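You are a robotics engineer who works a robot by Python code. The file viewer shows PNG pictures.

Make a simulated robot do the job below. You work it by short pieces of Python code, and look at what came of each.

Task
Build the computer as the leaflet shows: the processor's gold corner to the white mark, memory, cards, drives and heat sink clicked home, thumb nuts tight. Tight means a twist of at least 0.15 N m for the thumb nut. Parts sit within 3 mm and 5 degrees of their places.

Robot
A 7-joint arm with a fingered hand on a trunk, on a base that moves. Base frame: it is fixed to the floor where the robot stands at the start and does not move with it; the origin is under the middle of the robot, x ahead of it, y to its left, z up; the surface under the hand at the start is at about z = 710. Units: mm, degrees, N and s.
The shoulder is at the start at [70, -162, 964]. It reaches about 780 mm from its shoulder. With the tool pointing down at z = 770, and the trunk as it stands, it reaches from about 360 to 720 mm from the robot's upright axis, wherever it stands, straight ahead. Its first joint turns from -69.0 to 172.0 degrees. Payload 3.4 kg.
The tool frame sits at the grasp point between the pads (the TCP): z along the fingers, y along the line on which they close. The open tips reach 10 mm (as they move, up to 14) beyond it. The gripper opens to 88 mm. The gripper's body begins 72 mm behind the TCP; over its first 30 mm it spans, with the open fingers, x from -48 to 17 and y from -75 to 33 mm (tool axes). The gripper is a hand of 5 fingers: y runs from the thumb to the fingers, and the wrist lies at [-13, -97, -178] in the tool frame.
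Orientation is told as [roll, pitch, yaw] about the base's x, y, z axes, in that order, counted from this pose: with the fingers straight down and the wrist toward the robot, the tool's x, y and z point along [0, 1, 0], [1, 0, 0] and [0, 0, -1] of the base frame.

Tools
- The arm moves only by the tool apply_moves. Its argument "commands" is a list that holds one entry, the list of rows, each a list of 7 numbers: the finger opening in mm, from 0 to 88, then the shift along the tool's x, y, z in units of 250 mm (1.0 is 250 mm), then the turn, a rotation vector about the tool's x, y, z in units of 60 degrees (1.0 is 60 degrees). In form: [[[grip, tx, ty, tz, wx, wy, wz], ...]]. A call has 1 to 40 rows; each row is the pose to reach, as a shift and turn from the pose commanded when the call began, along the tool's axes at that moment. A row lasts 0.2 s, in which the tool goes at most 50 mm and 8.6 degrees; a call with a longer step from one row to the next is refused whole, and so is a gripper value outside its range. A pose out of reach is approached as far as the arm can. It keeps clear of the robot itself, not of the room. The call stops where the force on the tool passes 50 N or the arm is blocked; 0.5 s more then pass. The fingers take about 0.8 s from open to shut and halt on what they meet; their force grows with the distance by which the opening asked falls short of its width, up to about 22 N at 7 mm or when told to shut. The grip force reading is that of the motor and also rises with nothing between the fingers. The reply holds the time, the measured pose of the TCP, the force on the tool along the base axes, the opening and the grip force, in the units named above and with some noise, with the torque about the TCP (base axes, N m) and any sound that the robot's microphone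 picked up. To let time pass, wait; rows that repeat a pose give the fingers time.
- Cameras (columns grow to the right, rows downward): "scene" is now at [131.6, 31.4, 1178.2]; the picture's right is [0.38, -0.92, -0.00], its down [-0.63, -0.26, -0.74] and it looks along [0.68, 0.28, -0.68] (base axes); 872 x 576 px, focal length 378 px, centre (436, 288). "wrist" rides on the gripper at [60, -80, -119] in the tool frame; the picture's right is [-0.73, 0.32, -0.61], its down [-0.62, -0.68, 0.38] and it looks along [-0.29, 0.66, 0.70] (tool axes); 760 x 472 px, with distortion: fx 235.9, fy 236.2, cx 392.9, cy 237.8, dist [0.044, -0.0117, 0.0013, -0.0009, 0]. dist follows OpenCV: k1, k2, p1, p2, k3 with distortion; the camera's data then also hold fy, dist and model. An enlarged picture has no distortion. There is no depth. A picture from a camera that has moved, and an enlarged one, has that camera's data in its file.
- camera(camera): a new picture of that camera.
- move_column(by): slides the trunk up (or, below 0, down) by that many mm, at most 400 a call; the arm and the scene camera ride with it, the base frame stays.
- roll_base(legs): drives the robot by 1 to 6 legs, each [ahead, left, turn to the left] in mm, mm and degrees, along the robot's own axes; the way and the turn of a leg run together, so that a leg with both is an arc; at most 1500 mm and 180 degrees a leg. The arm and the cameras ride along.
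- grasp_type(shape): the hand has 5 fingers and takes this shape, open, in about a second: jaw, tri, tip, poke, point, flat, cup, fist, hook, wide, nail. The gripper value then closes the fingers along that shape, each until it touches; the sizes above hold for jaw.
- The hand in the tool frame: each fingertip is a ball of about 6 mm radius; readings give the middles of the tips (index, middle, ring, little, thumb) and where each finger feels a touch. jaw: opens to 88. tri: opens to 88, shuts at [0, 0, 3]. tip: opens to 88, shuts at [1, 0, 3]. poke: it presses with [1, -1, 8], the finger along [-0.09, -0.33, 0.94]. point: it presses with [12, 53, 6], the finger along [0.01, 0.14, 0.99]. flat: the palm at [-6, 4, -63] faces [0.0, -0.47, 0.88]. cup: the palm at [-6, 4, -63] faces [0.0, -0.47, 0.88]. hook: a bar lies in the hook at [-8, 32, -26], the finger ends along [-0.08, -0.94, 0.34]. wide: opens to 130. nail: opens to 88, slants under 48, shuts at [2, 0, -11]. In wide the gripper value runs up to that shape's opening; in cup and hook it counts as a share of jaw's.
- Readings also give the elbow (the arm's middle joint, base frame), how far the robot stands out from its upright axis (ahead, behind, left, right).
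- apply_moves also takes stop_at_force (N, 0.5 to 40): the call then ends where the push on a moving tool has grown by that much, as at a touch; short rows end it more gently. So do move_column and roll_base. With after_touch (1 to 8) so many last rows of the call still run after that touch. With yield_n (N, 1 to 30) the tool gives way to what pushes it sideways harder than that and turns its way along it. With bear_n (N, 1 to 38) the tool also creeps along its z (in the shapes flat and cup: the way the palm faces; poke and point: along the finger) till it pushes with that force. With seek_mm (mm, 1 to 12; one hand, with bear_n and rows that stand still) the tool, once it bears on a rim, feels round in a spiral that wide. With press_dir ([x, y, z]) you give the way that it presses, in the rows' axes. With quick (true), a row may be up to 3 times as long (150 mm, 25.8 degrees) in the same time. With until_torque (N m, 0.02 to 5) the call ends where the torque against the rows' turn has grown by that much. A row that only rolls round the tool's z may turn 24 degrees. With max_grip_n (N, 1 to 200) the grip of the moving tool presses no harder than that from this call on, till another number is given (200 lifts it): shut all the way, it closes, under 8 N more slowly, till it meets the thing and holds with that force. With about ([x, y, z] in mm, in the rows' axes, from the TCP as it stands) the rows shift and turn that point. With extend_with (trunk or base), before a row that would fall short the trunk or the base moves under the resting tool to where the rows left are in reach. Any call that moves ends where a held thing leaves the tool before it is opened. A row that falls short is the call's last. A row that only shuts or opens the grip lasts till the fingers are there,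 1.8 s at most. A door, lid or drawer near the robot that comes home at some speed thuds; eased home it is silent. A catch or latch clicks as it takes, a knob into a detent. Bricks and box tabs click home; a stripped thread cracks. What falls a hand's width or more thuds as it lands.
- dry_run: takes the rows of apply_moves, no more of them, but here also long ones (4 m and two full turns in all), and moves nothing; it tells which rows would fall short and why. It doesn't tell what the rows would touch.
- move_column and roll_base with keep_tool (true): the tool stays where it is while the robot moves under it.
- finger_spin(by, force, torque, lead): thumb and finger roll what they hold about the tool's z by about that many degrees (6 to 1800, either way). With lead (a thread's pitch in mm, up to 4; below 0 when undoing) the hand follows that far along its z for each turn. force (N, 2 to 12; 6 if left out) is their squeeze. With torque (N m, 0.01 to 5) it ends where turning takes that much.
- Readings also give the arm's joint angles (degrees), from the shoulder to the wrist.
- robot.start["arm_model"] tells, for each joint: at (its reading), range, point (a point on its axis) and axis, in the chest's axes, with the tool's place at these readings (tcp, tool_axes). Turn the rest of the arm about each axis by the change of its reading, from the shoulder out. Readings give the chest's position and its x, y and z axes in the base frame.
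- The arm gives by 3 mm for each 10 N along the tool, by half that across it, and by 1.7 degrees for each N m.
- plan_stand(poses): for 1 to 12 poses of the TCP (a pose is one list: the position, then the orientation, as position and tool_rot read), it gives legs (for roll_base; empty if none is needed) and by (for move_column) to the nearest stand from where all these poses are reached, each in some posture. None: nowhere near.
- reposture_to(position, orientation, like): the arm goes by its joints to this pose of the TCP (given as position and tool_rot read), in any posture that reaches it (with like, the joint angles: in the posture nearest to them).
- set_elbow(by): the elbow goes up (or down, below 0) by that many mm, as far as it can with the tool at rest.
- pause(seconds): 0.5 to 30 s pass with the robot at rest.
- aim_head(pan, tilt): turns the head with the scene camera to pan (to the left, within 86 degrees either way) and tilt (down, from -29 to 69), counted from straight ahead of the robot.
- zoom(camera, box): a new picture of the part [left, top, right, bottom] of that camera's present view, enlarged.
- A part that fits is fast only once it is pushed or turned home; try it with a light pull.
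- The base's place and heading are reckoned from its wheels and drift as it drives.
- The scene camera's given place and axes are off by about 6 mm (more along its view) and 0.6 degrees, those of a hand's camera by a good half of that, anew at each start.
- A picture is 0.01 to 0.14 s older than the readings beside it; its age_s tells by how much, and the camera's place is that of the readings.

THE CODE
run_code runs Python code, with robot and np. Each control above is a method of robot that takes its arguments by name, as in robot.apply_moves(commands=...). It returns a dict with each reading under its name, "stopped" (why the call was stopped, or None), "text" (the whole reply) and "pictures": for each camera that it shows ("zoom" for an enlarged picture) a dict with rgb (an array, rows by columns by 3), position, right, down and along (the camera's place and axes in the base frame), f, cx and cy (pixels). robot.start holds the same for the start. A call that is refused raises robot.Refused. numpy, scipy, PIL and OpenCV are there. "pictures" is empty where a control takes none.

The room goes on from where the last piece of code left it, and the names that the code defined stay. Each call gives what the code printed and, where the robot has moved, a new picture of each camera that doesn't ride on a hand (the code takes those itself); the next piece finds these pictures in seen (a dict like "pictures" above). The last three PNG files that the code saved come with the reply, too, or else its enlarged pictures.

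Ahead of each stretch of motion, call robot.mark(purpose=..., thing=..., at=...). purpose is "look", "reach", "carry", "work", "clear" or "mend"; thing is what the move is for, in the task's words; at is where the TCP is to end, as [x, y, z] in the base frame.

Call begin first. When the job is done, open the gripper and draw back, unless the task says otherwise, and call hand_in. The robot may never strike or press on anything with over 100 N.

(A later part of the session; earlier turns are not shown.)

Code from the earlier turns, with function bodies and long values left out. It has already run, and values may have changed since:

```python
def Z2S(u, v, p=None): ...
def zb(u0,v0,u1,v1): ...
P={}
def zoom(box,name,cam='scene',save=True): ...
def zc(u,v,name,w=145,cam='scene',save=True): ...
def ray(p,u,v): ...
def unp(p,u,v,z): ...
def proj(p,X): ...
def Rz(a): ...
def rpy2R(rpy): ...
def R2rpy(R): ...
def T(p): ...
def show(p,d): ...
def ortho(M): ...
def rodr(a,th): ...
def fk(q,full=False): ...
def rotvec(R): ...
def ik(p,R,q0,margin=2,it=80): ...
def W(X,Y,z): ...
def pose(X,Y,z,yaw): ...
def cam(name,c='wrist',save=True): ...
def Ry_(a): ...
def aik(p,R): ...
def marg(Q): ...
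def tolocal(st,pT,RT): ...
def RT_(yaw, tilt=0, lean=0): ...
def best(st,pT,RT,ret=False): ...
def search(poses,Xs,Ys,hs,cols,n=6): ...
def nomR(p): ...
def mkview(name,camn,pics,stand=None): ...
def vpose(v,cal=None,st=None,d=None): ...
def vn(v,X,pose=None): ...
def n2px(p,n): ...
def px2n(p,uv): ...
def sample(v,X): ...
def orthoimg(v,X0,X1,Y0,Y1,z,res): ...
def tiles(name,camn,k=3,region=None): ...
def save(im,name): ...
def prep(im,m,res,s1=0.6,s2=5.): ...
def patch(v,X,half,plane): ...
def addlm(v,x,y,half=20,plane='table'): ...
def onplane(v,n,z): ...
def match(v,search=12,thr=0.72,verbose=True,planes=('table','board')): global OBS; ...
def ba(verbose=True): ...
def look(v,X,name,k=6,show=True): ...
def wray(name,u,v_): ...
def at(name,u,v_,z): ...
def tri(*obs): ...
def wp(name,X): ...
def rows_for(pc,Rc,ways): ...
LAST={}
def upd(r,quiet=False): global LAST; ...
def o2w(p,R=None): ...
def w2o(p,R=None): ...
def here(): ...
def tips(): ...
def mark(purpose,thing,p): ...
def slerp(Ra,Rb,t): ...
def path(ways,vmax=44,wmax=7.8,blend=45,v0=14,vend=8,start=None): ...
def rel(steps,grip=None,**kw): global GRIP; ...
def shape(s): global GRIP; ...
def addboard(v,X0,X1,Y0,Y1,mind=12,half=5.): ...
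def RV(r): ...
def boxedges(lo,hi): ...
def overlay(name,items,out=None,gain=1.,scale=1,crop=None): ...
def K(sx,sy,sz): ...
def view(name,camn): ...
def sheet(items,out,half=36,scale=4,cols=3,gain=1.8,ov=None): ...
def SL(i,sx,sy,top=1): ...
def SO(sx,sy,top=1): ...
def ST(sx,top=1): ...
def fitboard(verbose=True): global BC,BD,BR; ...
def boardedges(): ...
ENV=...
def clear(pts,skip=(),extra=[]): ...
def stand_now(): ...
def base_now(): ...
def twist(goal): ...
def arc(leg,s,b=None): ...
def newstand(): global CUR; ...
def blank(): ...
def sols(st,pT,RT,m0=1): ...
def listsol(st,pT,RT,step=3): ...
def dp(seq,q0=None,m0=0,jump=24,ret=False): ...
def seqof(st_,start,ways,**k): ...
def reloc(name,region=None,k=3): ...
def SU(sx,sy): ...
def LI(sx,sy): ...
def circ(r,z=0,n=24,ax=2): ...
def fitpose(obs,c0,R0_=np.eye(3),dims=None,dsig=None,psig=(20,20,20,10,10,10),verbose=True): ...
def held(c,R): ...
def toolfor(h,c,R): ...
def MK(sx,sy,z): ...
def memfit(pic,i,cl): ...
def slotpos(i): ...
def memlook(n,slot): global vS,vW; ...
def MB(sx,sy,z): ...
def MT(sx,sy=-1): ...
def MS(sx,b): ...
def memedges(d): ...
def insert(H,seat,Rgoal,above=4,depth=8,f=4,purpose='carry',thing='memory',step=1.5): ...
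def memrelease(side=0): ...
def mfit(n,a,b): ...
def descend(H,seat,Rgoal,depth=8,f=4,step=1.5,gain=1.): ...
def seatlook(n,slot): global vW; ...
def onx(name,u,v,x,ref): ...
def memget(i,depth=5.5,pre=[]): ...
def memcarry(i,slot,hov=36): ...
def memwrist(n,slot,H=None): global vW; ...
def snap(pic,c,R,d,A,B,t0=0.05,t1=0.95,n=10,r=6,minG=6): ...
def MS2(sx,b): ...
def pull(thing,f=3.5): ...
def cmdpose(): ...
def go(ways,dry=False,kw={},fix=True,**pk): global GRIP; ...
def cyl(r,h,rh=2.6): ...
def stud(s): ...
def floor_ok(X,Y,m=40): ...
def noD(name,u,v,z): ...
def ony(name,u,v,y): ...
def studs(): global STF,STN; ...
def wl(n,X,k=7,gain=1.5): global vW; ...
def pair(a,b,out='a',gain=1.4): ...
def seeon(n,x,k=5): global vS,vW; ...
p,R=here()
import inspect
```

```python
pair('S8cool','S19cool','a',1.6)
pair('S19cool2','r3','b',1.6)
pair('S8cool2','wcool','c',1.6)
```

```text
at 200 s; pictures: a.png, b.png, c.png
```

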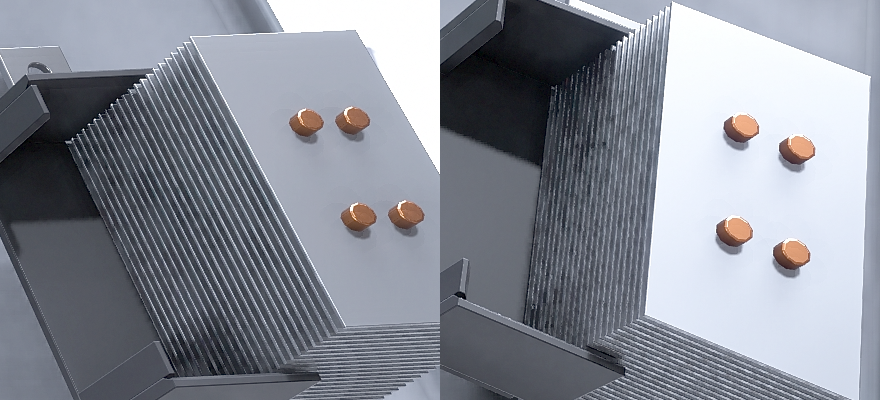

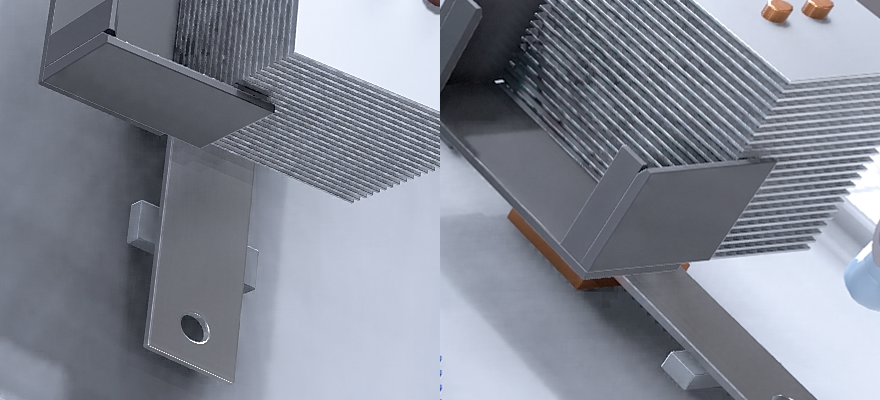

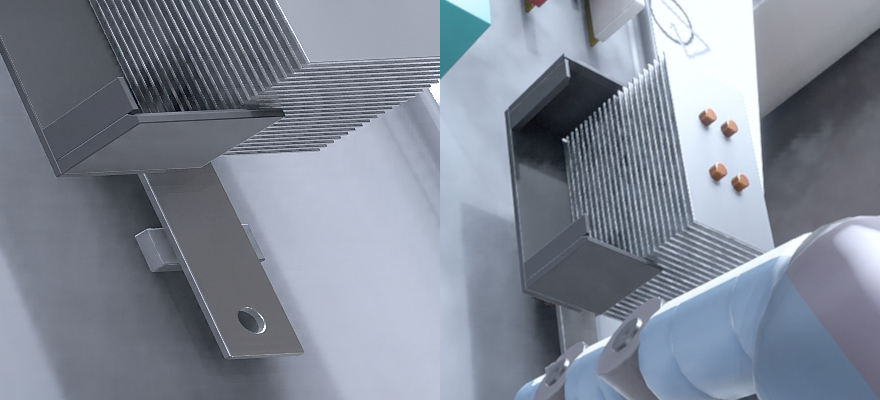

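```python
# dims: 0 a,1 b,2 h,3 px,4 py,5 ph,6 hole,7 L,8 w, 9 holder x,10 holder y,11 holder top
T=lambda sx,sy:(lambda d:np.array([sx*d[0],sy*d[1],d[2]]))
PP=lambda sx,sy:(lambda d:np.array([sx*d[3],sy*d[4],d[5]]))
HO=lambda sx:(lambda d:np.array([sx*d[6],0,0]))
BK=lambda sx,sy:(lambda d:np.array([sx*d[7],sy*d[8],0]))
obs=[('S8cool',406,124,T(1,1)),('S8cool',572,118,T(1,-1)),('S8cool',739,406,T(-1,-1)),('S8cool',561,415,T(-1,1)),
('S19cool',447,90,T(1,1)),('S19cool',646,163,T(1,-1)),('S19cool',635,492,T(-1,-1)),('S19cool',420,403,T(-1,1)),
('r3',563,171,T(-1,1)),('r3',718,157,T(-1,-1)),('wcool',415,257,T(-1,1)),
('S8cool',524,209,PP(1,1)),('S8cool',570,207,PP(1,-1)),('S8cool',576,304,PP(-1,1)),('S8cool',623,301,PP(-1,-1)),
('S19cool',518,214,PP(1,1)),('S19cool',574,236,PP(1,-1)),('S19cool',511,318,PP(-1,1)),('S19cool',568,341,PP(-1,-1)),
('S19cool2',411,416,HO(-1)),('r3',562,491,HO(-1)),('S8cool2',467,408,HO(-1)),
('S19cool2',361,433,BK(-1,1)),('S19cool2',450,471,BK(-1,-1)),('r3',550,518,BK(-1,1)),('r3',615,512,BK(-1,-1)),
('S8cool2',442,446,BK(-1,1)),('S8cool2',519,440,BK(-1,-1)),
('S8cool',212,136,BK(1,1)),('S8cool',274,134,BK(1,-1))]
cC,RC,dC=fitpose(obs,[700,-470,724],Rz(11),dims=[40,22,95,12,6,100,76,86,11],dsig=[5,5,20,5,5,20,3,5,5],psig=(30,30,30,1,1,10))
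print(np.degrees(rotvec(RC)))
def cooledges(d):
    E=boxedges([-d[0],-d[1],d[2]-1],[d[0],d[1],d[2]])+boxedges([-d[7],-d[8],-2],[d[7],d[8],0])
    for s in(1,-1): E+=[(np.array(a)+[s*d[6],0,0],np.array(b)+[s*d[6],0,0]) for a,b in circ(3.7)]
    return E
for n,o in(('S8cool','a'),('S19cool2','b'),('r3','c')): overlay(n,[(cC,RC,cooledges(dC))],o,1.5)
```

```text
c [ 689.6 -472.8  723.8] rot [-0.02, -0.11, 0.33] dims [40.  22.  88.1 13.   6.  90.9 76.1 84.9 10. ] sd [0.26, 0.31, 0.43, 0.22, 0.18, 0.15, 0.16, 0.16, 0.47, 0.15, 0.16, 0.51, 0.31, 0.2, 0.21] res [0.3 0.9 0.5 0.3 0.6 0.8 0.2 0.3 1.5 0.6 1.4 0.3 0.2 0.  0.5 0.3 0.2 0.2 0.3 0.8 1.3 0.6 0.9 0.5 0.3 0.6 2.  0.5 0.9 0.6]
[-0.  -0.1 11.3]
at 200 s; pictures: a.png, b.png, c.png
```

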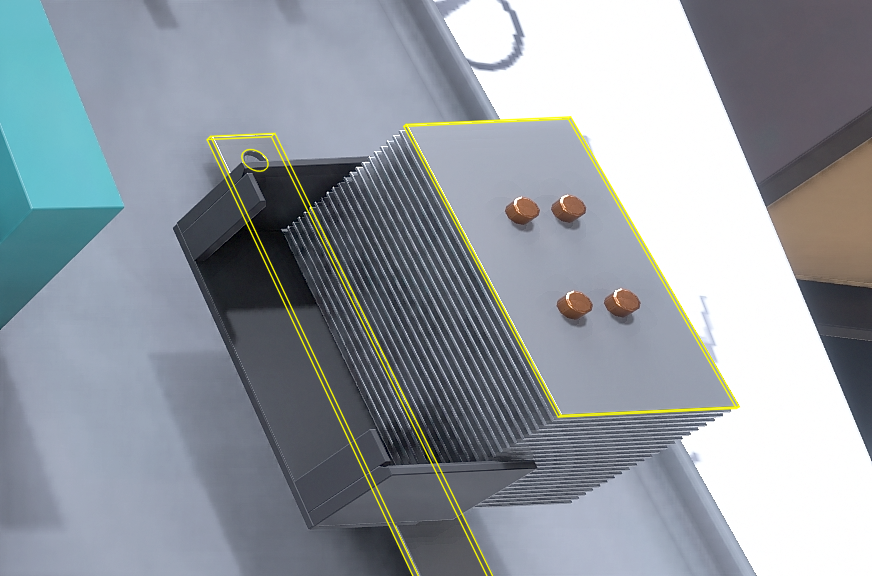

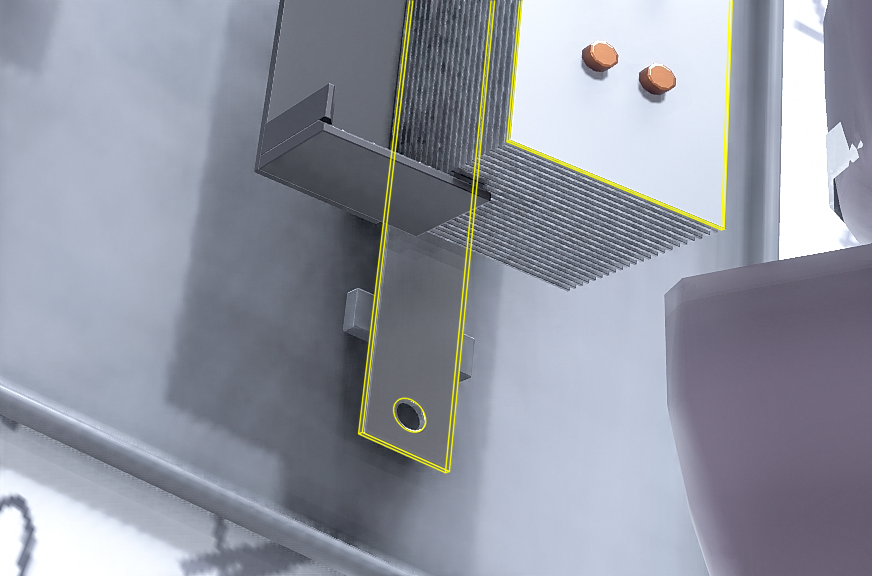

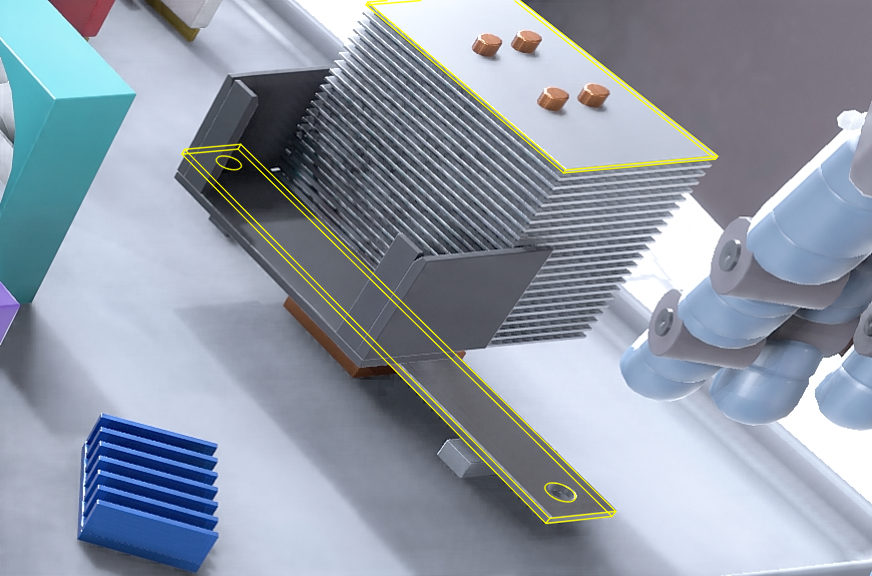

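```python
loc=lambda x:RC.T@(x-cC)
for nm,o in dict(ntop=[('S8cool',384,466),('S19cool',234,385),('S19cool2',322,122),('r3',421,257)],nbot=[('S8cool',311,527),('S19cool',166,433),('S19cool2',257,172),('r3',360,366)],
  ntb=[('S8cool',536,463),('S19cool2',489,196),('r3',552,245)],ftop=[('S8cool',245,163),('S19cool',276,68),('r3',230,74)],fbot=[('S8cool',174,229),('r3',175,178)]).items():
    x=tri(*o);print(nm,x if isinstance(x,tuple) else loc(x))
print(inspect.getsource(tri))
vS=view('S57','scene')
p=robot.zoom(camera='scene',box=[560,115,668,185])['pictures']['zoom'];save(p['rgb'],'a')
p=robot.zoom(camera='scene',box=[448,160,556,230])['pictures']['zoom'];save(p['rgb'],'b')
p=robot.zoom(camera='scene',box=[545,200,645,266])['pictures']['zoom'];save(p['rgb'],'c')
```

```text
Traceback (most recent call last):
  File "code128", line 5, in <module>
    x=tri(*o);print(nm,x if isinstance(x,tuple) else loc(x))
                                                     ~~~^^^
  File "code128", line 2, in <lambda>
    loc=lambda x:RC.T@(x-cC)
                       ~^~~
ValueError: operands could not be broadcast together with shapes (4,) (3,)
at 200 s; pictures: none, as the robot has not moved
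```

```python
loc=lambda x:RC.T@(x[:3]-cC)
for nm,o in dict(ntop=[('S8cool',384,466),('S19cool',234,385),('S19cool2',322,122),('r3',421,257)],nbot=[('S8cool',311,527),('S19cool',166,433),('S19cool2',257,172),('r3',360,366)],
  ntb=[('S8cool',536,463),('S19cool2',489,196),('r3',552,245)],ftop=[('S8cool',245,163),('S19cool',276,68),('r3',230,74)],fbot=[('S8cool',174,229),('r3',175,178)]).items():
    x=tri(*o);print(nm,loc(x),x[3])
p=robot.zoom(camera='scene',box=[560,115,668,185])['pictures']['zoom'];save(p['rgb'],'a')
p=robot.zoom(camera='scene',box=[448,160,556,230])['pictures']['zoom'];save(p['rgb'],'b')
p=robot.zoom(camera='scene',box=[545,200,645,266])['pictures']['zoom'];save(p['rgb'],'c')
```

```text
ntop [-41.6  50.9  62.5] 0.41370502825529926
nbot [-43.6  50.3  24.8] 0.289397438364264
ntb [-43.3  14.7  64.4] 0.22873014799506822
ftop [43.2 51.  63.7] 0.37626341080151193
fbot [43.5 50.5 24.2] 0.061513968780999545
at 200 s; pictures: a.png, b.png, c.png
```

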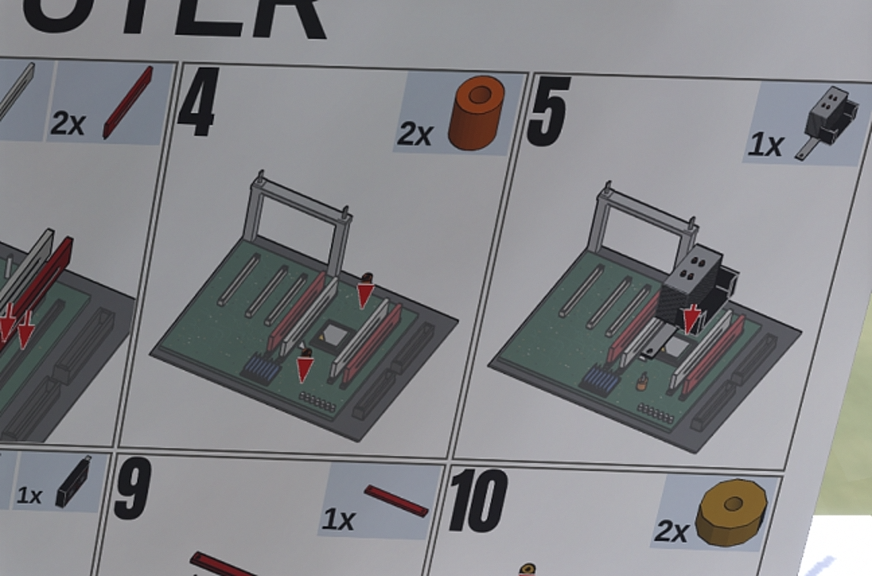

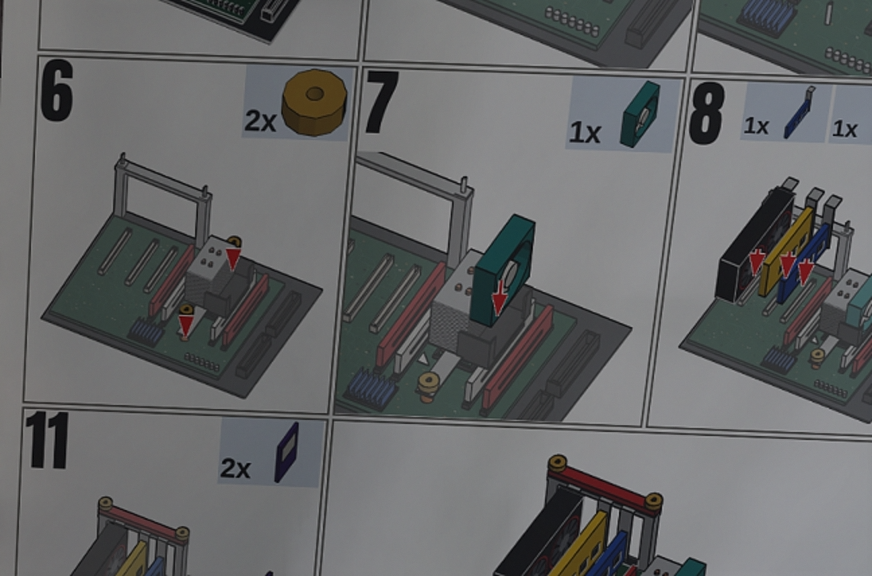

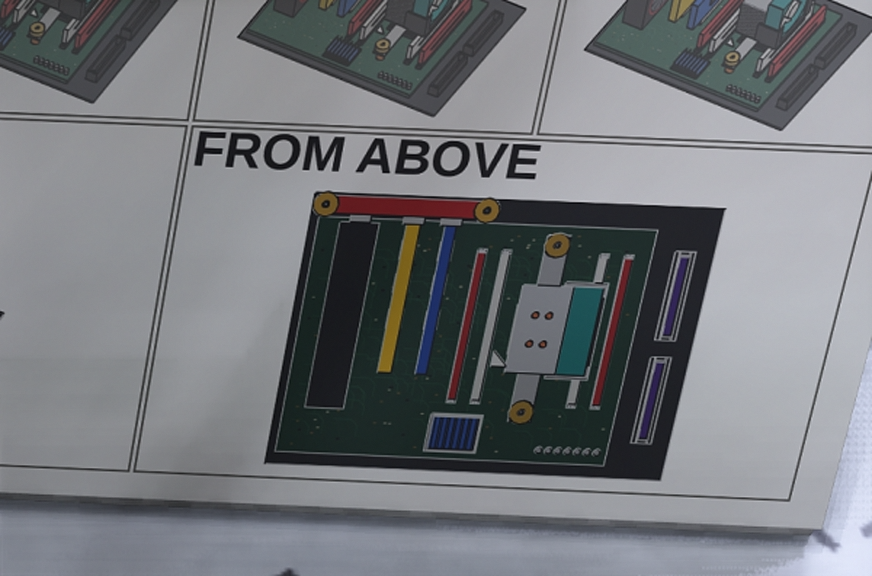

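```python
ENV['cooler']=([cC[0],cC[1],713],11.3,[80,44,99]);ENV['holder']=(list((cC+RC@[0,36,0])[:2])+[713],11.3,[87,30,75])
GZ=78.
pk=cC+RC@[0,0,GZ];pl=np.array([569.9,88.05,742+GZ])
import time;t0=time.time()
for tilt in (0,8):
    poses=[(pk,RT_(-78.7,tilt)),(pk+[0,0,70],RT_(-78.7,tilt)),(pl,RT_(89.75,tilt)),(pl+[0,0,60],RT_(89.75,tilt))]
    print('tilt',tilt,[round(best((242,-93,12.5,177),*x)) for x in poses])
    res=search(poses,[200,245],[-200,-140,-80,-20,40],[-20,-5,10,25],[177],n=8)
print(time.time()-t0)
print(LAST['text'])
```

```text
tilt 0 [19, 20, 29, 24]
(np.float64(24.62079334889961), (200, -140, 25, 177), array([25., 26., 35., 30.]))
(np.float64(23.877020215259066), (200, -20, 10, 177), array([26., 26., 29., 24.]))
(np.float64(21.212020586566705), (200, 40, -5, 177), array([22., 21., 34., 29.]))
(np.float64(20.834759849016777), (200, -80, 25, 177), array([32., 33., 26., 21.]))
(np.float64(20.35421483872247), (245, -140, 25, 177), array([23., 20., 28., 23.]))
(np.float64(19.126083795184247), (200, -80, 10, 177), array([19., 20., 37., 32.]))
(np.float64(18.88345580611781), (245, 40, -5, 177), array([21., 20., 24., 19.]))
(np.float64(18.134727126588302), (200, 40, 10, 177), array([35., 35., 23., 18.]))
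tilt 8 [19, 21, 34, 29]
(np.float64(26.113944836386153), (200, -20, 10, 177), array([26., 27., 34., 29.]))
(np.float64(25.87695037723418), (200, -80, 25, 177), array([32., 33., 31., 26.]))
(np.float64(24.04388782439696), (200, -140, 25, 177), array([24., 26., 40., 35.]))
(np.float64(23.901364399019755), (200, 40, 10, 177), array([34., 35., 29., 24.]))
(np.float64(20.924059181273165), (200, 40, -5, 177), array([23., 21., 40., 35.]))
(np.float64(20.670962977896153), (200, 40, -20, 177), array([24., 21., 29., 29.]))
(np.float64(20.61529926345446), (245, 40, -5, 177), array([22., 21., 30., 25.]))
(np.float64(19.868177955348074), (245, -20, 10, 177), array([26., 29., 25., 20.]))
0.6696274280548096
time_s: 200.4
position: [420.9, 252.2, 739.7]
tool_rot: [-0.3, 0.0, 94.8]
wrist_force: [0.4, 0.1, 1.3]
wrist_torque: [0.01, -0.01, -0.01]
width: 19.9
finger_force: 0.0
shape: tip
fingertips: [[-0.1, 16.4, 3.5], [-6.9, -2.7, -41.8], [-20.0, -5.7, -48.0], [-31.2, -6.7, -52.0], [0.1, -18.9, 3.4]]
joint angles: [67.2, 111.2, -137.0, 114.3, 21.2, 12.1, 23.9]
elbow: [405.6, 61.6, 1158.3]
joints allow a turn about the tool's z of: [20.0, -160.0]
trunk travel left (down, up): [-628.0, 312.0]
robot x, y, heading: [9.8, 297.8, 62.0]
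stands out: [261.0, 261.0, 261.0, 526.0]
chest position: [14.3, 295.9, 1142.0]
chest axes: [[0.471, 0.8822, 0.0008], [-0.8822, 0.471, 0.0025], [0.0018, -0.0019, 1.0]]
head pan, tilt: [-40.0, 54.0]
at 200 s; pictures: none, as the robot has not moved
```

```python
NU4=np.array([745,455,726.5]);fanp=np.array([737,-356,787.])
def bestof(st,opts): return max(best(st,p,R) for p,R in opts)
G={'cpick':[(pk,RT_(-78.7))],'cplace':[(pl,RT_(89.75))],
 'nu3':[(np.array([616,533,724.]),RT_(y)) for y in (0,30,60,90,120)],'nu2':[(np.array([639,601,724.]),RT_(y)) for y in (0,30,60,90,120)],'nu4':[(NU4,RT_(y)) for y in (0,30,60,90,120)],
 'near':[(np.array([494,88,750.]),RT_(y)) for y in (-55,-70)],'far':[(np.array([646,88,750.]),RT_(y)) for y in (95,)],
 'fpick':[(fanp,RT_(y)) for y in (-79,101)],'fplace':[(np.array([570,52,842.]),RT_(y)) for y in (90,-90)]}
t0=time.time();out=[]
for X in (120,180,245):
  for Y in (-40,40,120,200,280,360):
    for h in (-20,0,20,40,60):
      for col in (100,177):
        out.append(((X,Y,h,col),{k:round(bestof((X,Y,h,col),o)) for k,o in G.items()}))
print(time.time()-t0)
def show(keys,n=6):
    print(keys)
    f=lambda r:min(r[1][k] for k in keys)
    for r in sorted(out,key=lambda r:-f(r))[:n]: print(f(r),r)
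show(['cpick','cplace','nu3','near','far']);show(['nu3','nu2','near','far']);show(['nu3','nu4','near','far']);show(['nu3','near','far','fpick','fplace'])
```

```text
4.732266664505005
['cpick', 'cplace', 'nu3', 'near', 'far']
5 ((180, 120, 20, 100), {'cpick': 40, 'cplace': 13, 'nu3': 6, 'nu2': -50, 'nu4': 9, 'near': 5, 'far': 38, 'fpick': 41, 'fplace': 12})
4 ((120, 40, 60, 100), {'cpick': 26, 'cplace': 14, 'nu3': 38, 'nu2': -50, 'nu4': 26, 'near': 4, 'far': 37, 'fpick': 38, 'fplace': 15})
4 ((180, 40, 40, 100), {'cpick': 40, 'cplace': 5, 'nu3': 16, 'nu2': -50, 'nu4': 10, 'near': 4, 'far': 30, 'fpick': 40, 'fplace': 4})
2 ((180, 40, 60, 177), {'cpick': 37, 'cplace': 8, 'nu3': 38, 'nu2': -50, 'nu4': 33, 'near': 2, 'far': 23, 'fpick': 43, 'fplace': 8})
1 ((120, 40, 60, 177), {'cpick': 15, 'cplace': 21, 'nu3': 17, 'nu2': -50, 'nu4': -50, 'near': 1, 'far': 27, 'fpick': 35, 'fplace': 20})
1 ((245, 120, 20, 177), {'cpick': 46, 'cplace': 6, 'nu3': 3, 'nu2': -50, 'nu4': 16, 'near': 1, 'far': 32, 'fpick': 38, 'fplace': 4})
['nu3', 'nu2', 'near', 'far']
14 ((120, 360, 40, 177), {'cpick': -50, 'cplace': 24, 'nu3': 54, 'nu2': 52, 'nu4': 55, 'near': 14, 'far': 14, 'fpick': -50, 'fplace': 23})
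11 ((180, 360, 60, 177), {'cpick': -50, 'cplace': 3, 'nu3': 46, 'nu2': 47, 'nu4': 48, 'near': 12, 'far': 11, 'fpick': -50, 'fplace': 16})
10 ((120, 280, 60, 177), {'cpick': -50, 'cplace': 11, 'nu3': 55, 'nu2': 56, 'nu4': 60, 'near': 10, 'far': 15, 'fpick': -50, 'fplace': 18})
10 ((120, 360, 20, 177), {'cpick': -50, 'cplace': 26, 'nu3': 47, 'nu2': 37, 'nu4': 46, 'near': 10, 'far': 16, 'fpick': -50, 'fplace': 21})
9 ((120, 280, 40, 177), {'cpick': -50, 'cplace': 31, 'nu3': 51, 'nu2': 47, 'nu4': 47, 'near': 9, 'far': 23, 'fpick': -50, 'fplace': 27})
7 ((120, 200, 60, 177), {'cpick': -50, 'cplace': 16, 'nu3': 56, 'nu2': 49, 'nu4': 50, 'near': 7, 'far': 17, 'fpick': -50, 'fplace': 13})
['nu3', 'nu4', 'near', 'far']
14 ((120, 360, 40, 177), {'cpick': -50, 'cplace': 24, 'nu3': 54, 'nu2': 52, 'nu4': 55, 'near': 14, 'far': 14, 'fpick': -50, 'fplace': 23})
11 ((180, 360, 60, 177), {'cpick': -50, 'cplace': 3, 'nu3': 46, 'nu2': 47, 'nu4': 48, 'near': 12, 'far': 11, 'fpick': -50, 'fplace': 16})
10 ((120, 280, 60, 177), {'cpick': -50, 'cplace': 11, 'nu3': 55, 'nu2': 56, 'nu4': 60, 'near': 10, 'far': 15, 'fpick': -50, 'fplace': 18})
10 ((120, 360, 20, 177), {'cpick': -50, 'cplace': 26, 'nu3': 47, 'nu2': 37, 'nu4': 46, 'near': 10, 'far': 16, 'fpick': -50, 'fplace': 21})
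9 ((120, 280, 40, 177), {'cpick': -50, 'cplace': 31, 'nu3': 51, 'nu2': 47, 'nu4': 47, 'near': 9, 'far': 23, 'fpick': -50, 'fplace': 27})
8 ((245, -40, 60, 100), {'cpick': 43, 'cplace': -50, 'nu3': 28, 'nu2': -50, 'nu4': 37, 'near': 8, 'far': 12, 'fpick': 32, 'fplace': 4})
['nu3', 'near', 'far', 'fpick', 'fplace']
5 ((180, 120, 20, 100), {'cpick': 40, 'cplace': 13, 'nu3': 6, 'nu2': -50, 'nu4': 9, 'near': 5, 'far': 38, 'fpick': 41, 'fplace': 12})
4 ((120, 40, 60, 100), {'cpick': 26, 'cplace': 14, 'nu3': 38, 'nu2': -50, 'nu4': 26, 'near': 4, 'far': 37, 'fpick': 38, 'fplace': 15})
4 ((180, 40, 40, 100), {'cpick': 40, 'cplace': 5, 'nu3': 16, 'nu2': -50, 'nu4': 10, 'near': 4, 'far': 30, 'fpick': 40, 'fplace': 4})
4 ((245, -40, 60, 100), {'cpick': 43, 'cplace': -50, 'nu3': 28, 'nu2': -50, 'nu4': 37, 'near': 8, 'far': 12, 'fpick': 32, 'fplace': 4})
4 ((245, 40, 40, 177), {'cpick': 36, 'cplace': -50, 'nu3': 10, 'nu2': -50, 'nu4': 22, 'near': 4, 'far': 25, 'fpick': 32, 'fplace': 4})
2 ((180, 40, 60, 177), {'cpick': 37, 'cplace': 8, 'nu3': 38, 'nu2': -50, 'nu4': 33, 'near': 2, 'far': 23, 'fpick': 43, 'fplace': 8})
at 200 s; pictures: none, as the robot has not moved
```

```python
p0,R_=here();q0=np.array(LAST['joint angles']);st0=stand_now()
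up=[(p0+[0,0,45],R_),(np.array([515,60,870.]),RT_(60))]
s0=seqof(st0,(p0,R_),up);print(dp(s0,q0))
def ride(st0,st1,p,R):
    A=Rz(st1[2]-st0[2]);return A@(p-[st0[0],st0[1],0])+[st1[0],st1[1],st1[3]-st0[3]],A@R
for st in [(200,40,10),(200,80,10),(180,120,10),(200,120,10),(200,80,0),(220,120,10),(200,160,10),(200,160,0),(200,120,0),(170,60,10),(170,100,15)]:
  st=st+(177,);o=[]
  for tilt in (0,6):
    a=ride(st0,st,*up[-1])
    Rp=RT_(-78.7,tilt);Rq=RT_(89.75,tilt)
    s1=seqof(st,a,[(pk+[-20,40,80],RT_(-65,tilt)),(pk+[0,0,35],Rp),(pk,Rp)])
    s2=seqof(st,(pk,Rp),[(pk+[0,0,110],Rp),(np.array([640,-250,945.]),RT_(-10,tilt)),(np.array([575,20,925.]),RT_(75,tilt)),(pl+[0,0,70],Rq),(pl,Rq)])
    o.append((round(dp(s0+s1+s2,q0)),round(dp(s1[-3:]+s2))))
  print(st,o,np.round(a[0]))
```

```text
16.05514133452249
(200, 40, 10, 177) [(1, 1), (6, 6)] [ 416. -345.  869.]
(200, 80, 10, 177) [(3, 3), (9, 9)] [ 416. -305.  869.]
(180, 120, 10, 177) [(6, 6), (14, 14)] [ 396. -265.  869.]
(200, 120, 10, 177) [(8, 8), (13, 13)] [ 416. -265.  869.]
(200, 80, 0, 177) [(8, 10), (12, 12)] [ 346. -337.  869.]
(220, 120, 10, 177) [(4, 4), (8, 8)] [ 436. -265.  869.]
(200, 160, 10, 177) [(11, 11), (16, 16)] [ 416. -225.  869.]
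(200, 160, 0, 177) [(12, 12), (16, 16)] [ 346. -257.  869.]
(200, 120, 0, 177) [(9, 9), (8, 11)] [ 346. -297.  869.]
(170, 60, 10, 177) [(-40, -40), (3, 3)] [ 386. -325.  869.]
(170, 100, 15, 177) [(-40, 4), (16, 16)] [ 419. -265.  869.]
at 200 s; pictures: none, as the robot has not moved
```

```python
rng=np.random.default_rng(1);t0=time.time();res=[]
for st in [(200,120,10),(200,160,10),(200,160,20),(170,130,15),(170,160,15),(220,180,10),(220,200,15),(170,120,5)]:
  st=st+(177,)
  for tilt in (0,6):
    Rp=RT_(-78.7,tilt);Rq=RT_(89.75,tilt);b=(-99,)
    e=[round(best(st,*x)) for x in [(pk,Rp),(pk+[0,0,100],Rp),(pl,Rq),(pl+[0,0,50],Rq)]]
    for X,Y,yw in [(640,-250,-10),(680,-230,-10),(680,-230,-30),(660,-200,0),(640,-280,10)]:
        s2=seqof(st,(pk,Rp),[(pk+[0,0,108],Rp),(np.array([X,Y,918.]),RT_(yw,tilt)),(np.array([580,-10,890.]),RT_(78,tilt)),(pl+[0,0,50],Rq),(pl,Rq)])
        m=dp(s2)
        if m>b[0]: b=(round(m,1),X,Y,yw)
    print(st,tilt,e,b)
print(time.time()-t0)
```

```text
(200, 120, 10, 177) 0 [40, 41, 20, 15] (np.float64(8.6), 640, -280, 10)
(200, 120, 10, 177) 6 [40, 40, 24, 20] (np.float64(18.2), 640, -280, 10)
(200, 160, 10, 177) 0 [21, 36, 20, 15] (np.float64(13.5), 640, -250, -10)
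(200, 160, 10, 177) 6 [28, 40, 24, 20] (np.float64(18.4), 640, -250, -10)
(200, 160, 20, 177) 0 [23, 37, 15, 11] (np.float64(11.3), 640, -250, -10)
(200, 160, 20, 177) 6 [28, 41, 20, 15] (np.float64(15.5), 640, -280, 10)
(170, 130, 15, 177) 0 [24, 38, 24, 19] (np.float64(14.8), 640, -250, -10)
(170, 130, 15, 177) 6 [31, 40, 28, 24] (np.float64(20.1), 640, -250, -10)
(170, 160, 15, 177) 0 [-50, 23, 24, 20] (-50, 640, -250, -10)
(170, 160, 15, 177) 6 [10, 30, 29, 24] (np.float64(10.0), 640, -250, -10)
(220, 180, 10, 177) 0 [20, 35, 16, 11] (np.float64(12.2), 640, -250, -10)
(220, 180, 10, 177) 6 [26, 40, 20, 16] (np.float64(16.4), 640, -280, 10)
(220, 200, 15, 177) 0 [-50, 24, 15, 10] (-50, 640, -250, -10)
(220, 200, 15, 177) 6 [9, 30, 19, 14] (np.float64(9.2), 640, -250, -10)
(170, 120, 5, 177) 0 [23, 38, 30, 25] (np.float64(16.6), 660, -200, 0)
(170, 120, 5, 177) 6 [31, 40, 35, 30] (np.float64(21.6), 680, -230, -10)
16.264360904693604
at 200 s; pictures: none, as the robot has not moved
```

```python
p0,R_=here()
mark('clear','spacer',[515,60,870])
go([(p0+[0,0,45],R_),(np.array([515,60,870.]),RT_(55))],v0=10,blend=20)
leg=twist([180,120,8]);print(leg,[np.round(arc(leg,s)) for s in (.25,.5,.75,1)])
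st1=(180,120,8,177);a=ride(stand_now(),st1,*here());mark('reach','cooler',a[0])
r=robot.roll_base(legs=[leg]);newstand();upd(r)
r=upd(robot.aim_head(pan=-27,tilt=52))
```

```text
t202.2 p [514.6  60.8 870.5] rpy [ 0.   0.  55.3] F [1.1 0.2 0.3] M [0.03, -0.0, -0.02] w 19.4 gf 0.1 q [40, 133, -106, 128, 26, 14, 41] | joints allow a turn about the tool's z of: [40.0, -210.0]
[-14.734650913481246, -166.70967464504386, -34.02270741253283] [array([146., 240.,  34.]), array([163., 202.,  25.]), array([175., 161.,  17.]), array([180., 120.,   8.])]
t204.3 p [ 379.9 -277.7  871.2] rpy [ 0.   0.  20.7] F [ 0.2  0.  -0.1] M [0.06, 0.01, -0.02] w 19.4 gf 0.0 q [40, 133, -106, 128, 26, 14, 41] | 
t205.4 p [ 380.9 -277.7  870.5] rpy [ 0.  -0.1 20.7] F [-0.4 -0.2 -0.5] M [0.0, 0.0, 0.02] w 19.4 gf 0.0 q [40, 133, -106, 128, 26, 14, 41] |
at 205 s; pictures: scene
```

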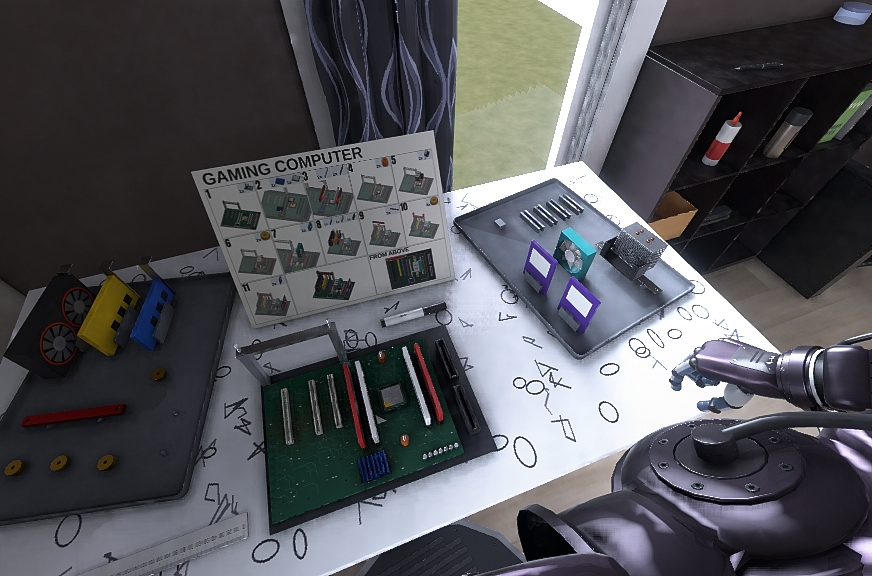

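```python
vS=reloc('S58',(0,150,800,576))
for nm,x,k in [('S58sock',[570,88,735],5),('S58cool',cC+[0,0,45],6),('S58fan',[737,-356,755],6),('S58d1',[722,-263,765],6),('S58d2',[613,-284,765],6),('S58pci',[610,225,730],6),('S58rail',[672,222,810],6),('S58dsl',[570,-25,725],6),('S58c1',[880,520,770],6),('S58c2',[880,640,770],6),('S58bar',[714,595,727],6),('S58nu4',[745,455,725],8),('S58nu3',[616,533,725],8)]:
    look(vS,np.array(x,float),nm,k,False)
overlay('S58sock',[],'a',1.4);overlay('S58cool',[(cC,RC,cooledges(dC))],'b',1.4);overlay('S58rail',[],'c',1.4)
```

```text
S58 matched 28 ('median', array([-4.1, -4.2]), 'sd', array([3.6, 1.8]))
S58 matched 89 ('median', array([-0., -0.]), 'sd', array([0. , 0.1]))
scene [-1.35, -3.53, -1.91, 0.09, -0.22, 0.08] sd [0.21, 0.28, 0.43, 0.03, 0.03, 0.03]
wrist [2.4, -1.14, -5.87, -0.07, -0.01, -0.13] sd [0.27, 0.21, 0.32, 0.03, 0.02, 0.03]
{'table': (np.float64(709.75), [0.41]), 'board': (np.float64(725.71), [0.41])} {4: [12.75, -1.52, -19.98], 5: [15.06, -2.52, -19.38]}
  W54 5 med 0.6 d [0.35, -0.54, -0.29, 0.08, 0.05, 0.13]
  W55 41 med 0.3 d [0.73, -0.68, -0.38, -0.01, 0.06, 0.01]
  S55 59 med 0.3 d [0.05, -0.02, 0.15, 0.03, 0.03, 0.02]
  S58 89 med 0.1 d [-0.0, -0.01, -0.01, 0.01, -0.0, 0.0]
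base [181.8 118.    8.1] tool [ 386.1 -274.9  870.5] [ 0.  -0.1 21.3]
at 205 s; pictures: a.png, b.png, c.png
```

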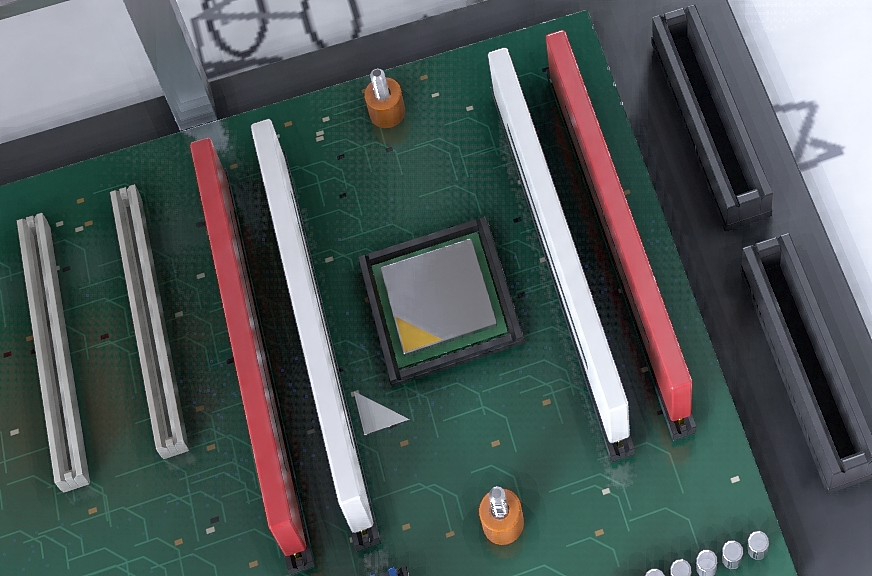

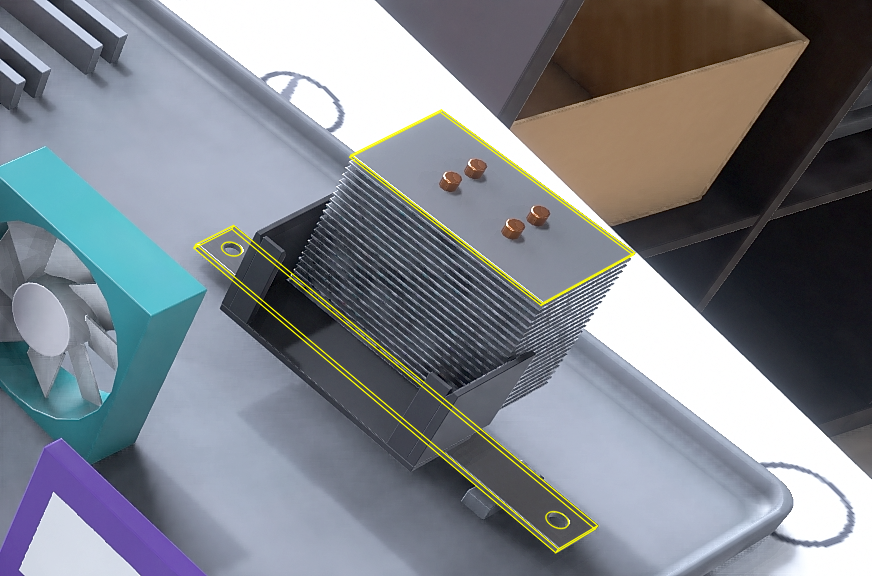

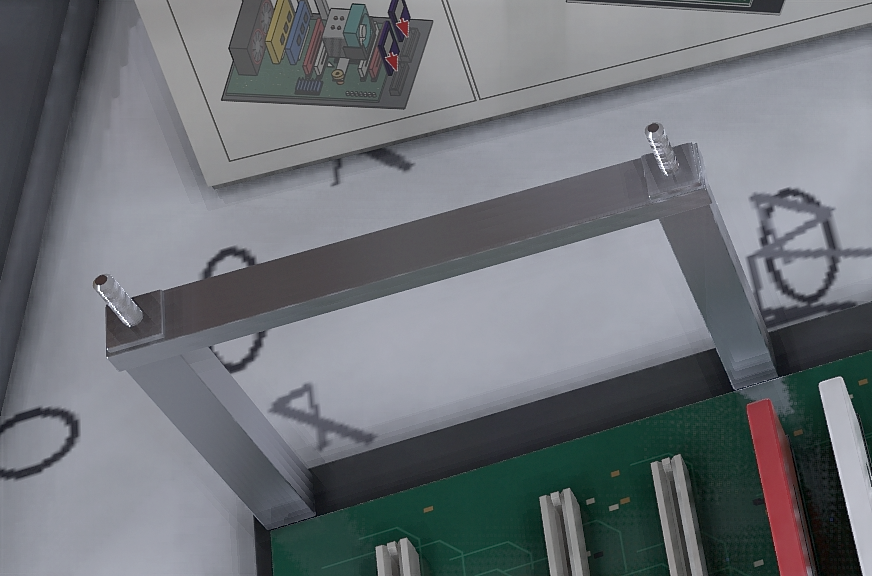

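```python
GZ=77.;pk=cC+RC@[0,0,GZ];Rp=RT_(-78.7,6)
ways=[(np.array([590,-420,885.]),RT_(-45,6),76),(pk+[0,0,55],Rp,68),(pk,Rp,66)]
print(clear(path(ways),skip=('cooler','holder')),dp(seqof(stand_now(),here(),ways),np.array(LAST['joint angles'])))
mark('reach','cooler',pk)
shape('tri')
go(ways,blend=35,kw=dict(max_grip_n=18))
print(tips(),[np.round(RC.T@(t-cC),1) for t in tips()])
```

```text
{} 15.999730033785521
t206.3 p [ 386.1 -274.9  870.5] rpy [ 0.  -0.1 21.3] F [0.4 0.1 0.1] M [0.01, 0.01, -0.01] w 80.0 gf 0.1 q [40, 133, -106, 128, 26, 14, 41] | 
[[6.9, 48.7, 2.3], [-8.4, 45.3, 2.2], [-20.1, -6.0, -46.8], [-31.2, -6.7, -52.0], [-0.1, -48.8, 1.3]]
t210.4 p [ 690.5 -471.1  799.3] rpy [  5.9   0.  -78.7] F [-0.   1.1 -1.3] M [0.02, 0.05, -0.01] w 64.4 gf 0.1 q [48, 73, -68, 55, 51, -54, 89] | joints allow a turn about the tool's z of: [30.0, -40.0]
[[ 705.5 -507.9  797.4]
 [ 690.  -510.7  795.6]
 [ 665.  -470.1  843.8]
 [ 653.5 -471.7  847.8]
 [ 683.1 -432.5  797.6]] [array([  8.8, -37.6,  73.6]), array([ -6.9, -37.3,  71.9]), array([-23.4,   7.4, 120.1]), array([-35. ,   8.1, 124.1]), array([ 1.6, 40.7, 73.9])]
at 210 s; pictures: scene
```

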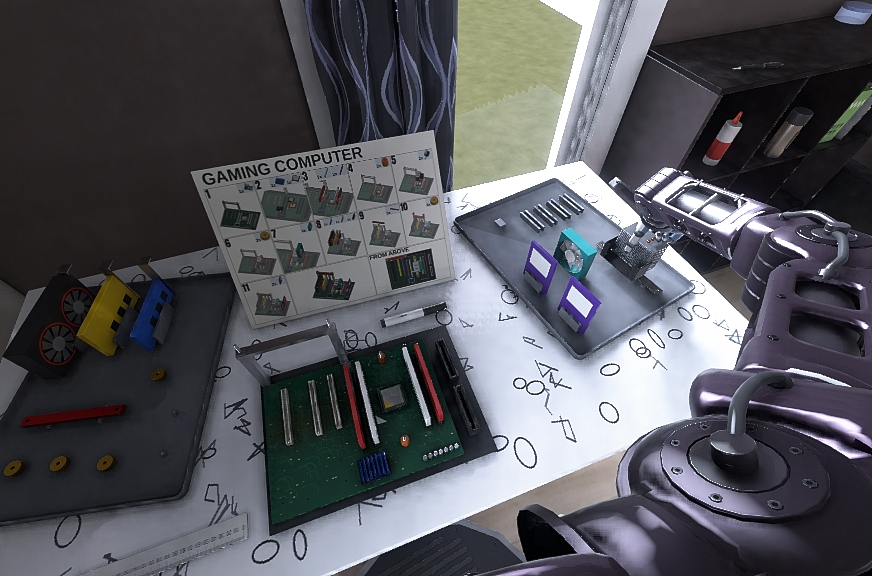

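```python
mark('reach','cooler',pk)
r=rel([[0,0,0]]*3,grip=[50,30,30],max_grip_n=18);print(r['fingertips'])
print([np.round(RC.T@(t-cC),1) for t in tips()])
HC=held(cC,RC);print(HC[0])
vW=view('W59','wrist');overlay('W59',[(cC,RC,cooledges(dC))],'a',1.3) if 'W59' in P else save(vW['pics'][0]['rgb'],'a')
```

```text
t212.1 p [ 690.4 -471.6  799.4] rpy [  6.    0.  -78.7] F [0.  0.7 0.8] M [-0.04, -0.02, 0.0] w 37.3 gf 18.1 q [48, 73, -68, 55, 51, -54, 89] | mean force: [-0.2, 0.22, 0.04] ; touch: [[6.5, 23.6, 2.5], [-6.5, 23.2, 3.2], -, -, [-1.0, -21.1, 1.9]] ; joints allow a turn about the tool's z of: [30.0, -40.0]
[[6.7, 25.2, 2.8], [-6.5, 25.1, 3.3], [-19.6, -6.4, -50.0], [-30.0, -7.1, -53.6], [-0.2, -25.6, 1.7]]
[array([  8. , -24.2,  73.5]), array([ -5.1, -24.1,  71.7]), array([-23.6,   7.4, 123.4]), array([-34.3,   8.1, 125.9]), array([ 1.1, 26.6, 73.9])]
[-8.8  1.1 75.1]
at 212 s; pictures: scene, a.png
```

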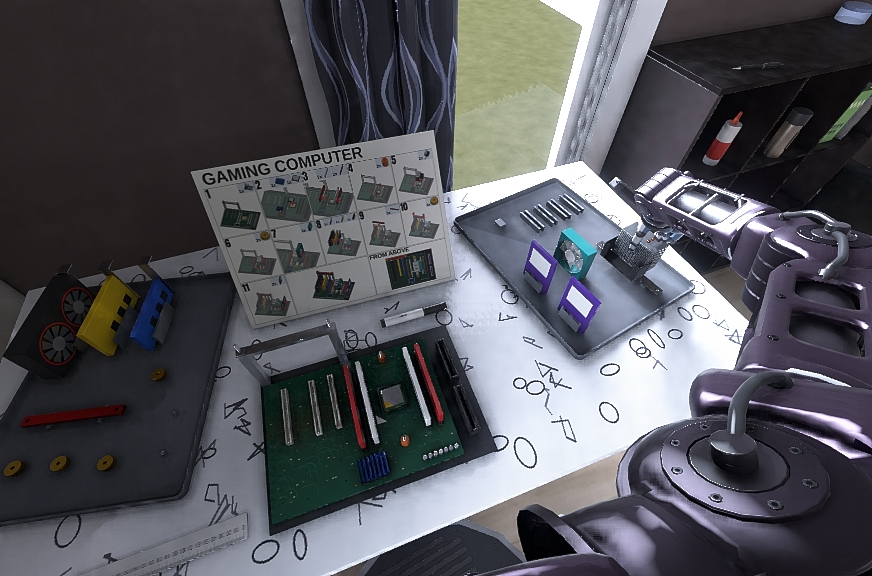

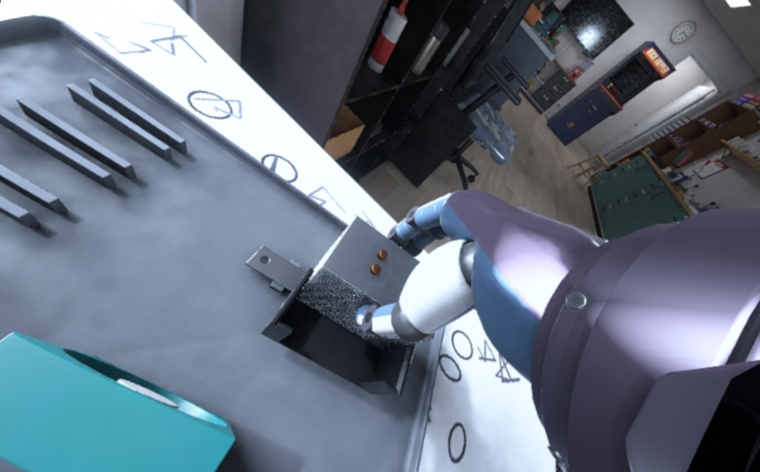

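```python
mark('carry','cooler',pl)
r=rel([[0,0,3],[0,0,9],[0,0,17],[0,0,24]]);print(r['fingertips'])
p,R=here();c1=p+R@HC[0];R1=R@HC[1]
vS=view('S60','scene');look(vS,c1+[0,0,45],'S60a',6,False);overlay('S60a',[(c1,R1,cooledges(dC))],'a',1.4)
```

```text
t213.9 p [ 689.3 -471.5  824.6] rpy [  5.9   0.  -78.7] F [-0.1 -0.7 -4.3] M [0.0, 0.0, 0.02] w 35.6 gf 17.4 q [50, 75, -67, 59, 51, -58, 88] | touch: [[7.5, 22.2, 2.4], [-8.2, 22.2, 3.5], -, -, [0.1, -22.5, 2.0]] ; joints allow a turn about the tool's z of: [40.0, -40.0]
[[6.7, 25.2, 2.8], [-7.9, 26.0, 2.8], [-20.6, -4.0, -55.0], [-31.3, -5.3, -58.9], [-0.2, -25.6, 1.7]]
at 214 s; pictures: scene, a.png
```

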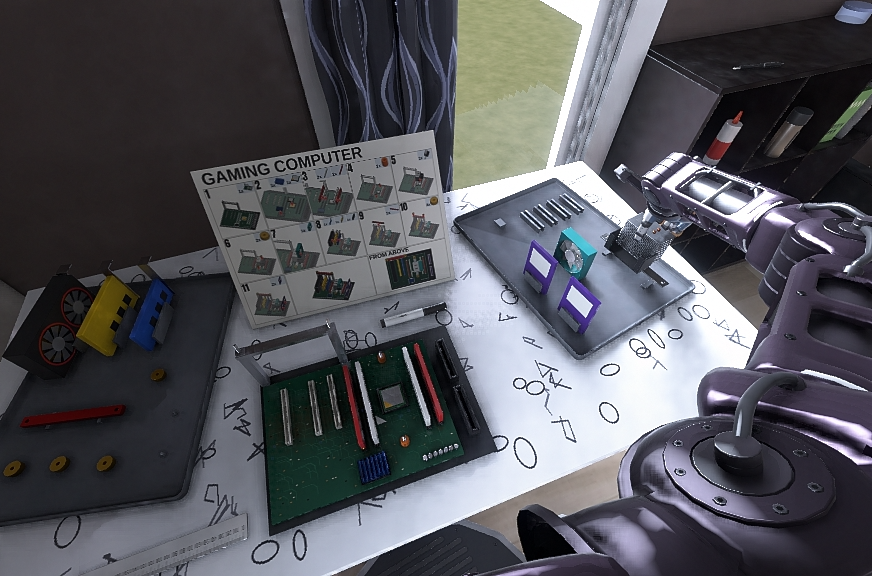

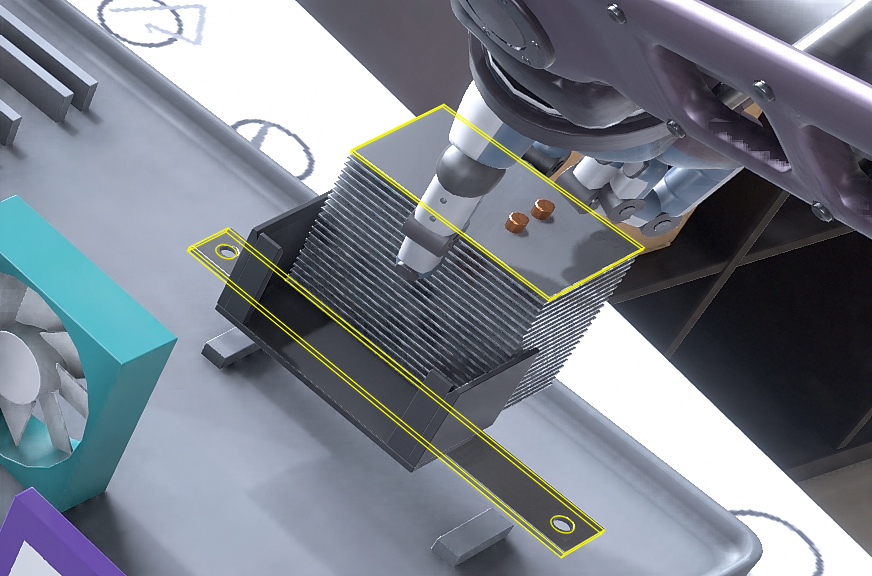

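```python
STN,STF=stud(-1),stud(1);print(STN,STF)
mid=(STN+STF)/2;yawB=np.degrees(np.arctan2(*(STF-STN)[[1,0]]));RG=Rz(180+yawB)
seatC=np.array([mid[0],mid[1],742.])
pt,Rt=toolfor(HC,seatC+[0,0,21],RG);print(pt,R2rpy(Rt))
ex=[(HC[0]+HC[1]@np.array(x,float),r) for x,r in [([80,0,0],12),([-80,0,0],12),([45,0,0],12),([-45,0,0],12),([0,0,5],22),([38,45,30],10),([-38,45,30],10),([0,45,30],10),([35,-17,30],10),([-35,-17,30],10)]]
ways=[(pk+[0,0,116],Rp),(np.array([650,-250,918.]),RT_(-12,6)),(np.array([572,10,895.]),RT_(80,6)),(pt+[0,0,42],Rt),(pt,Rt)]
pp=path(ways,vmax=38,wmax=7,blend=40,vend=5)
print(len(pp),clear(pp,skip=('cooler','holder'),extra=ex),dp(seqof(stand_now(),here(),ways),np.array(LAST['joint angles'])))
go(ways,dry=True,vmax=38,wmax=7,blend=40,vend=5)
```

```text
[494.   88.4 754.9] [646.4  88.  754.9]
[569.1  87.2 838.6] [ 5.9  0.  89.8]
30 {'fan': (36, 18), 'd1': (16, 16), 'd2': (11, 17), 's3': (17, 20), 's4': (23, 21), 's2': (17, 20), 's1': (37, 20)} 7.027275558350421
30 rows: every row is in reach
at 214 s; pictures: scene
```

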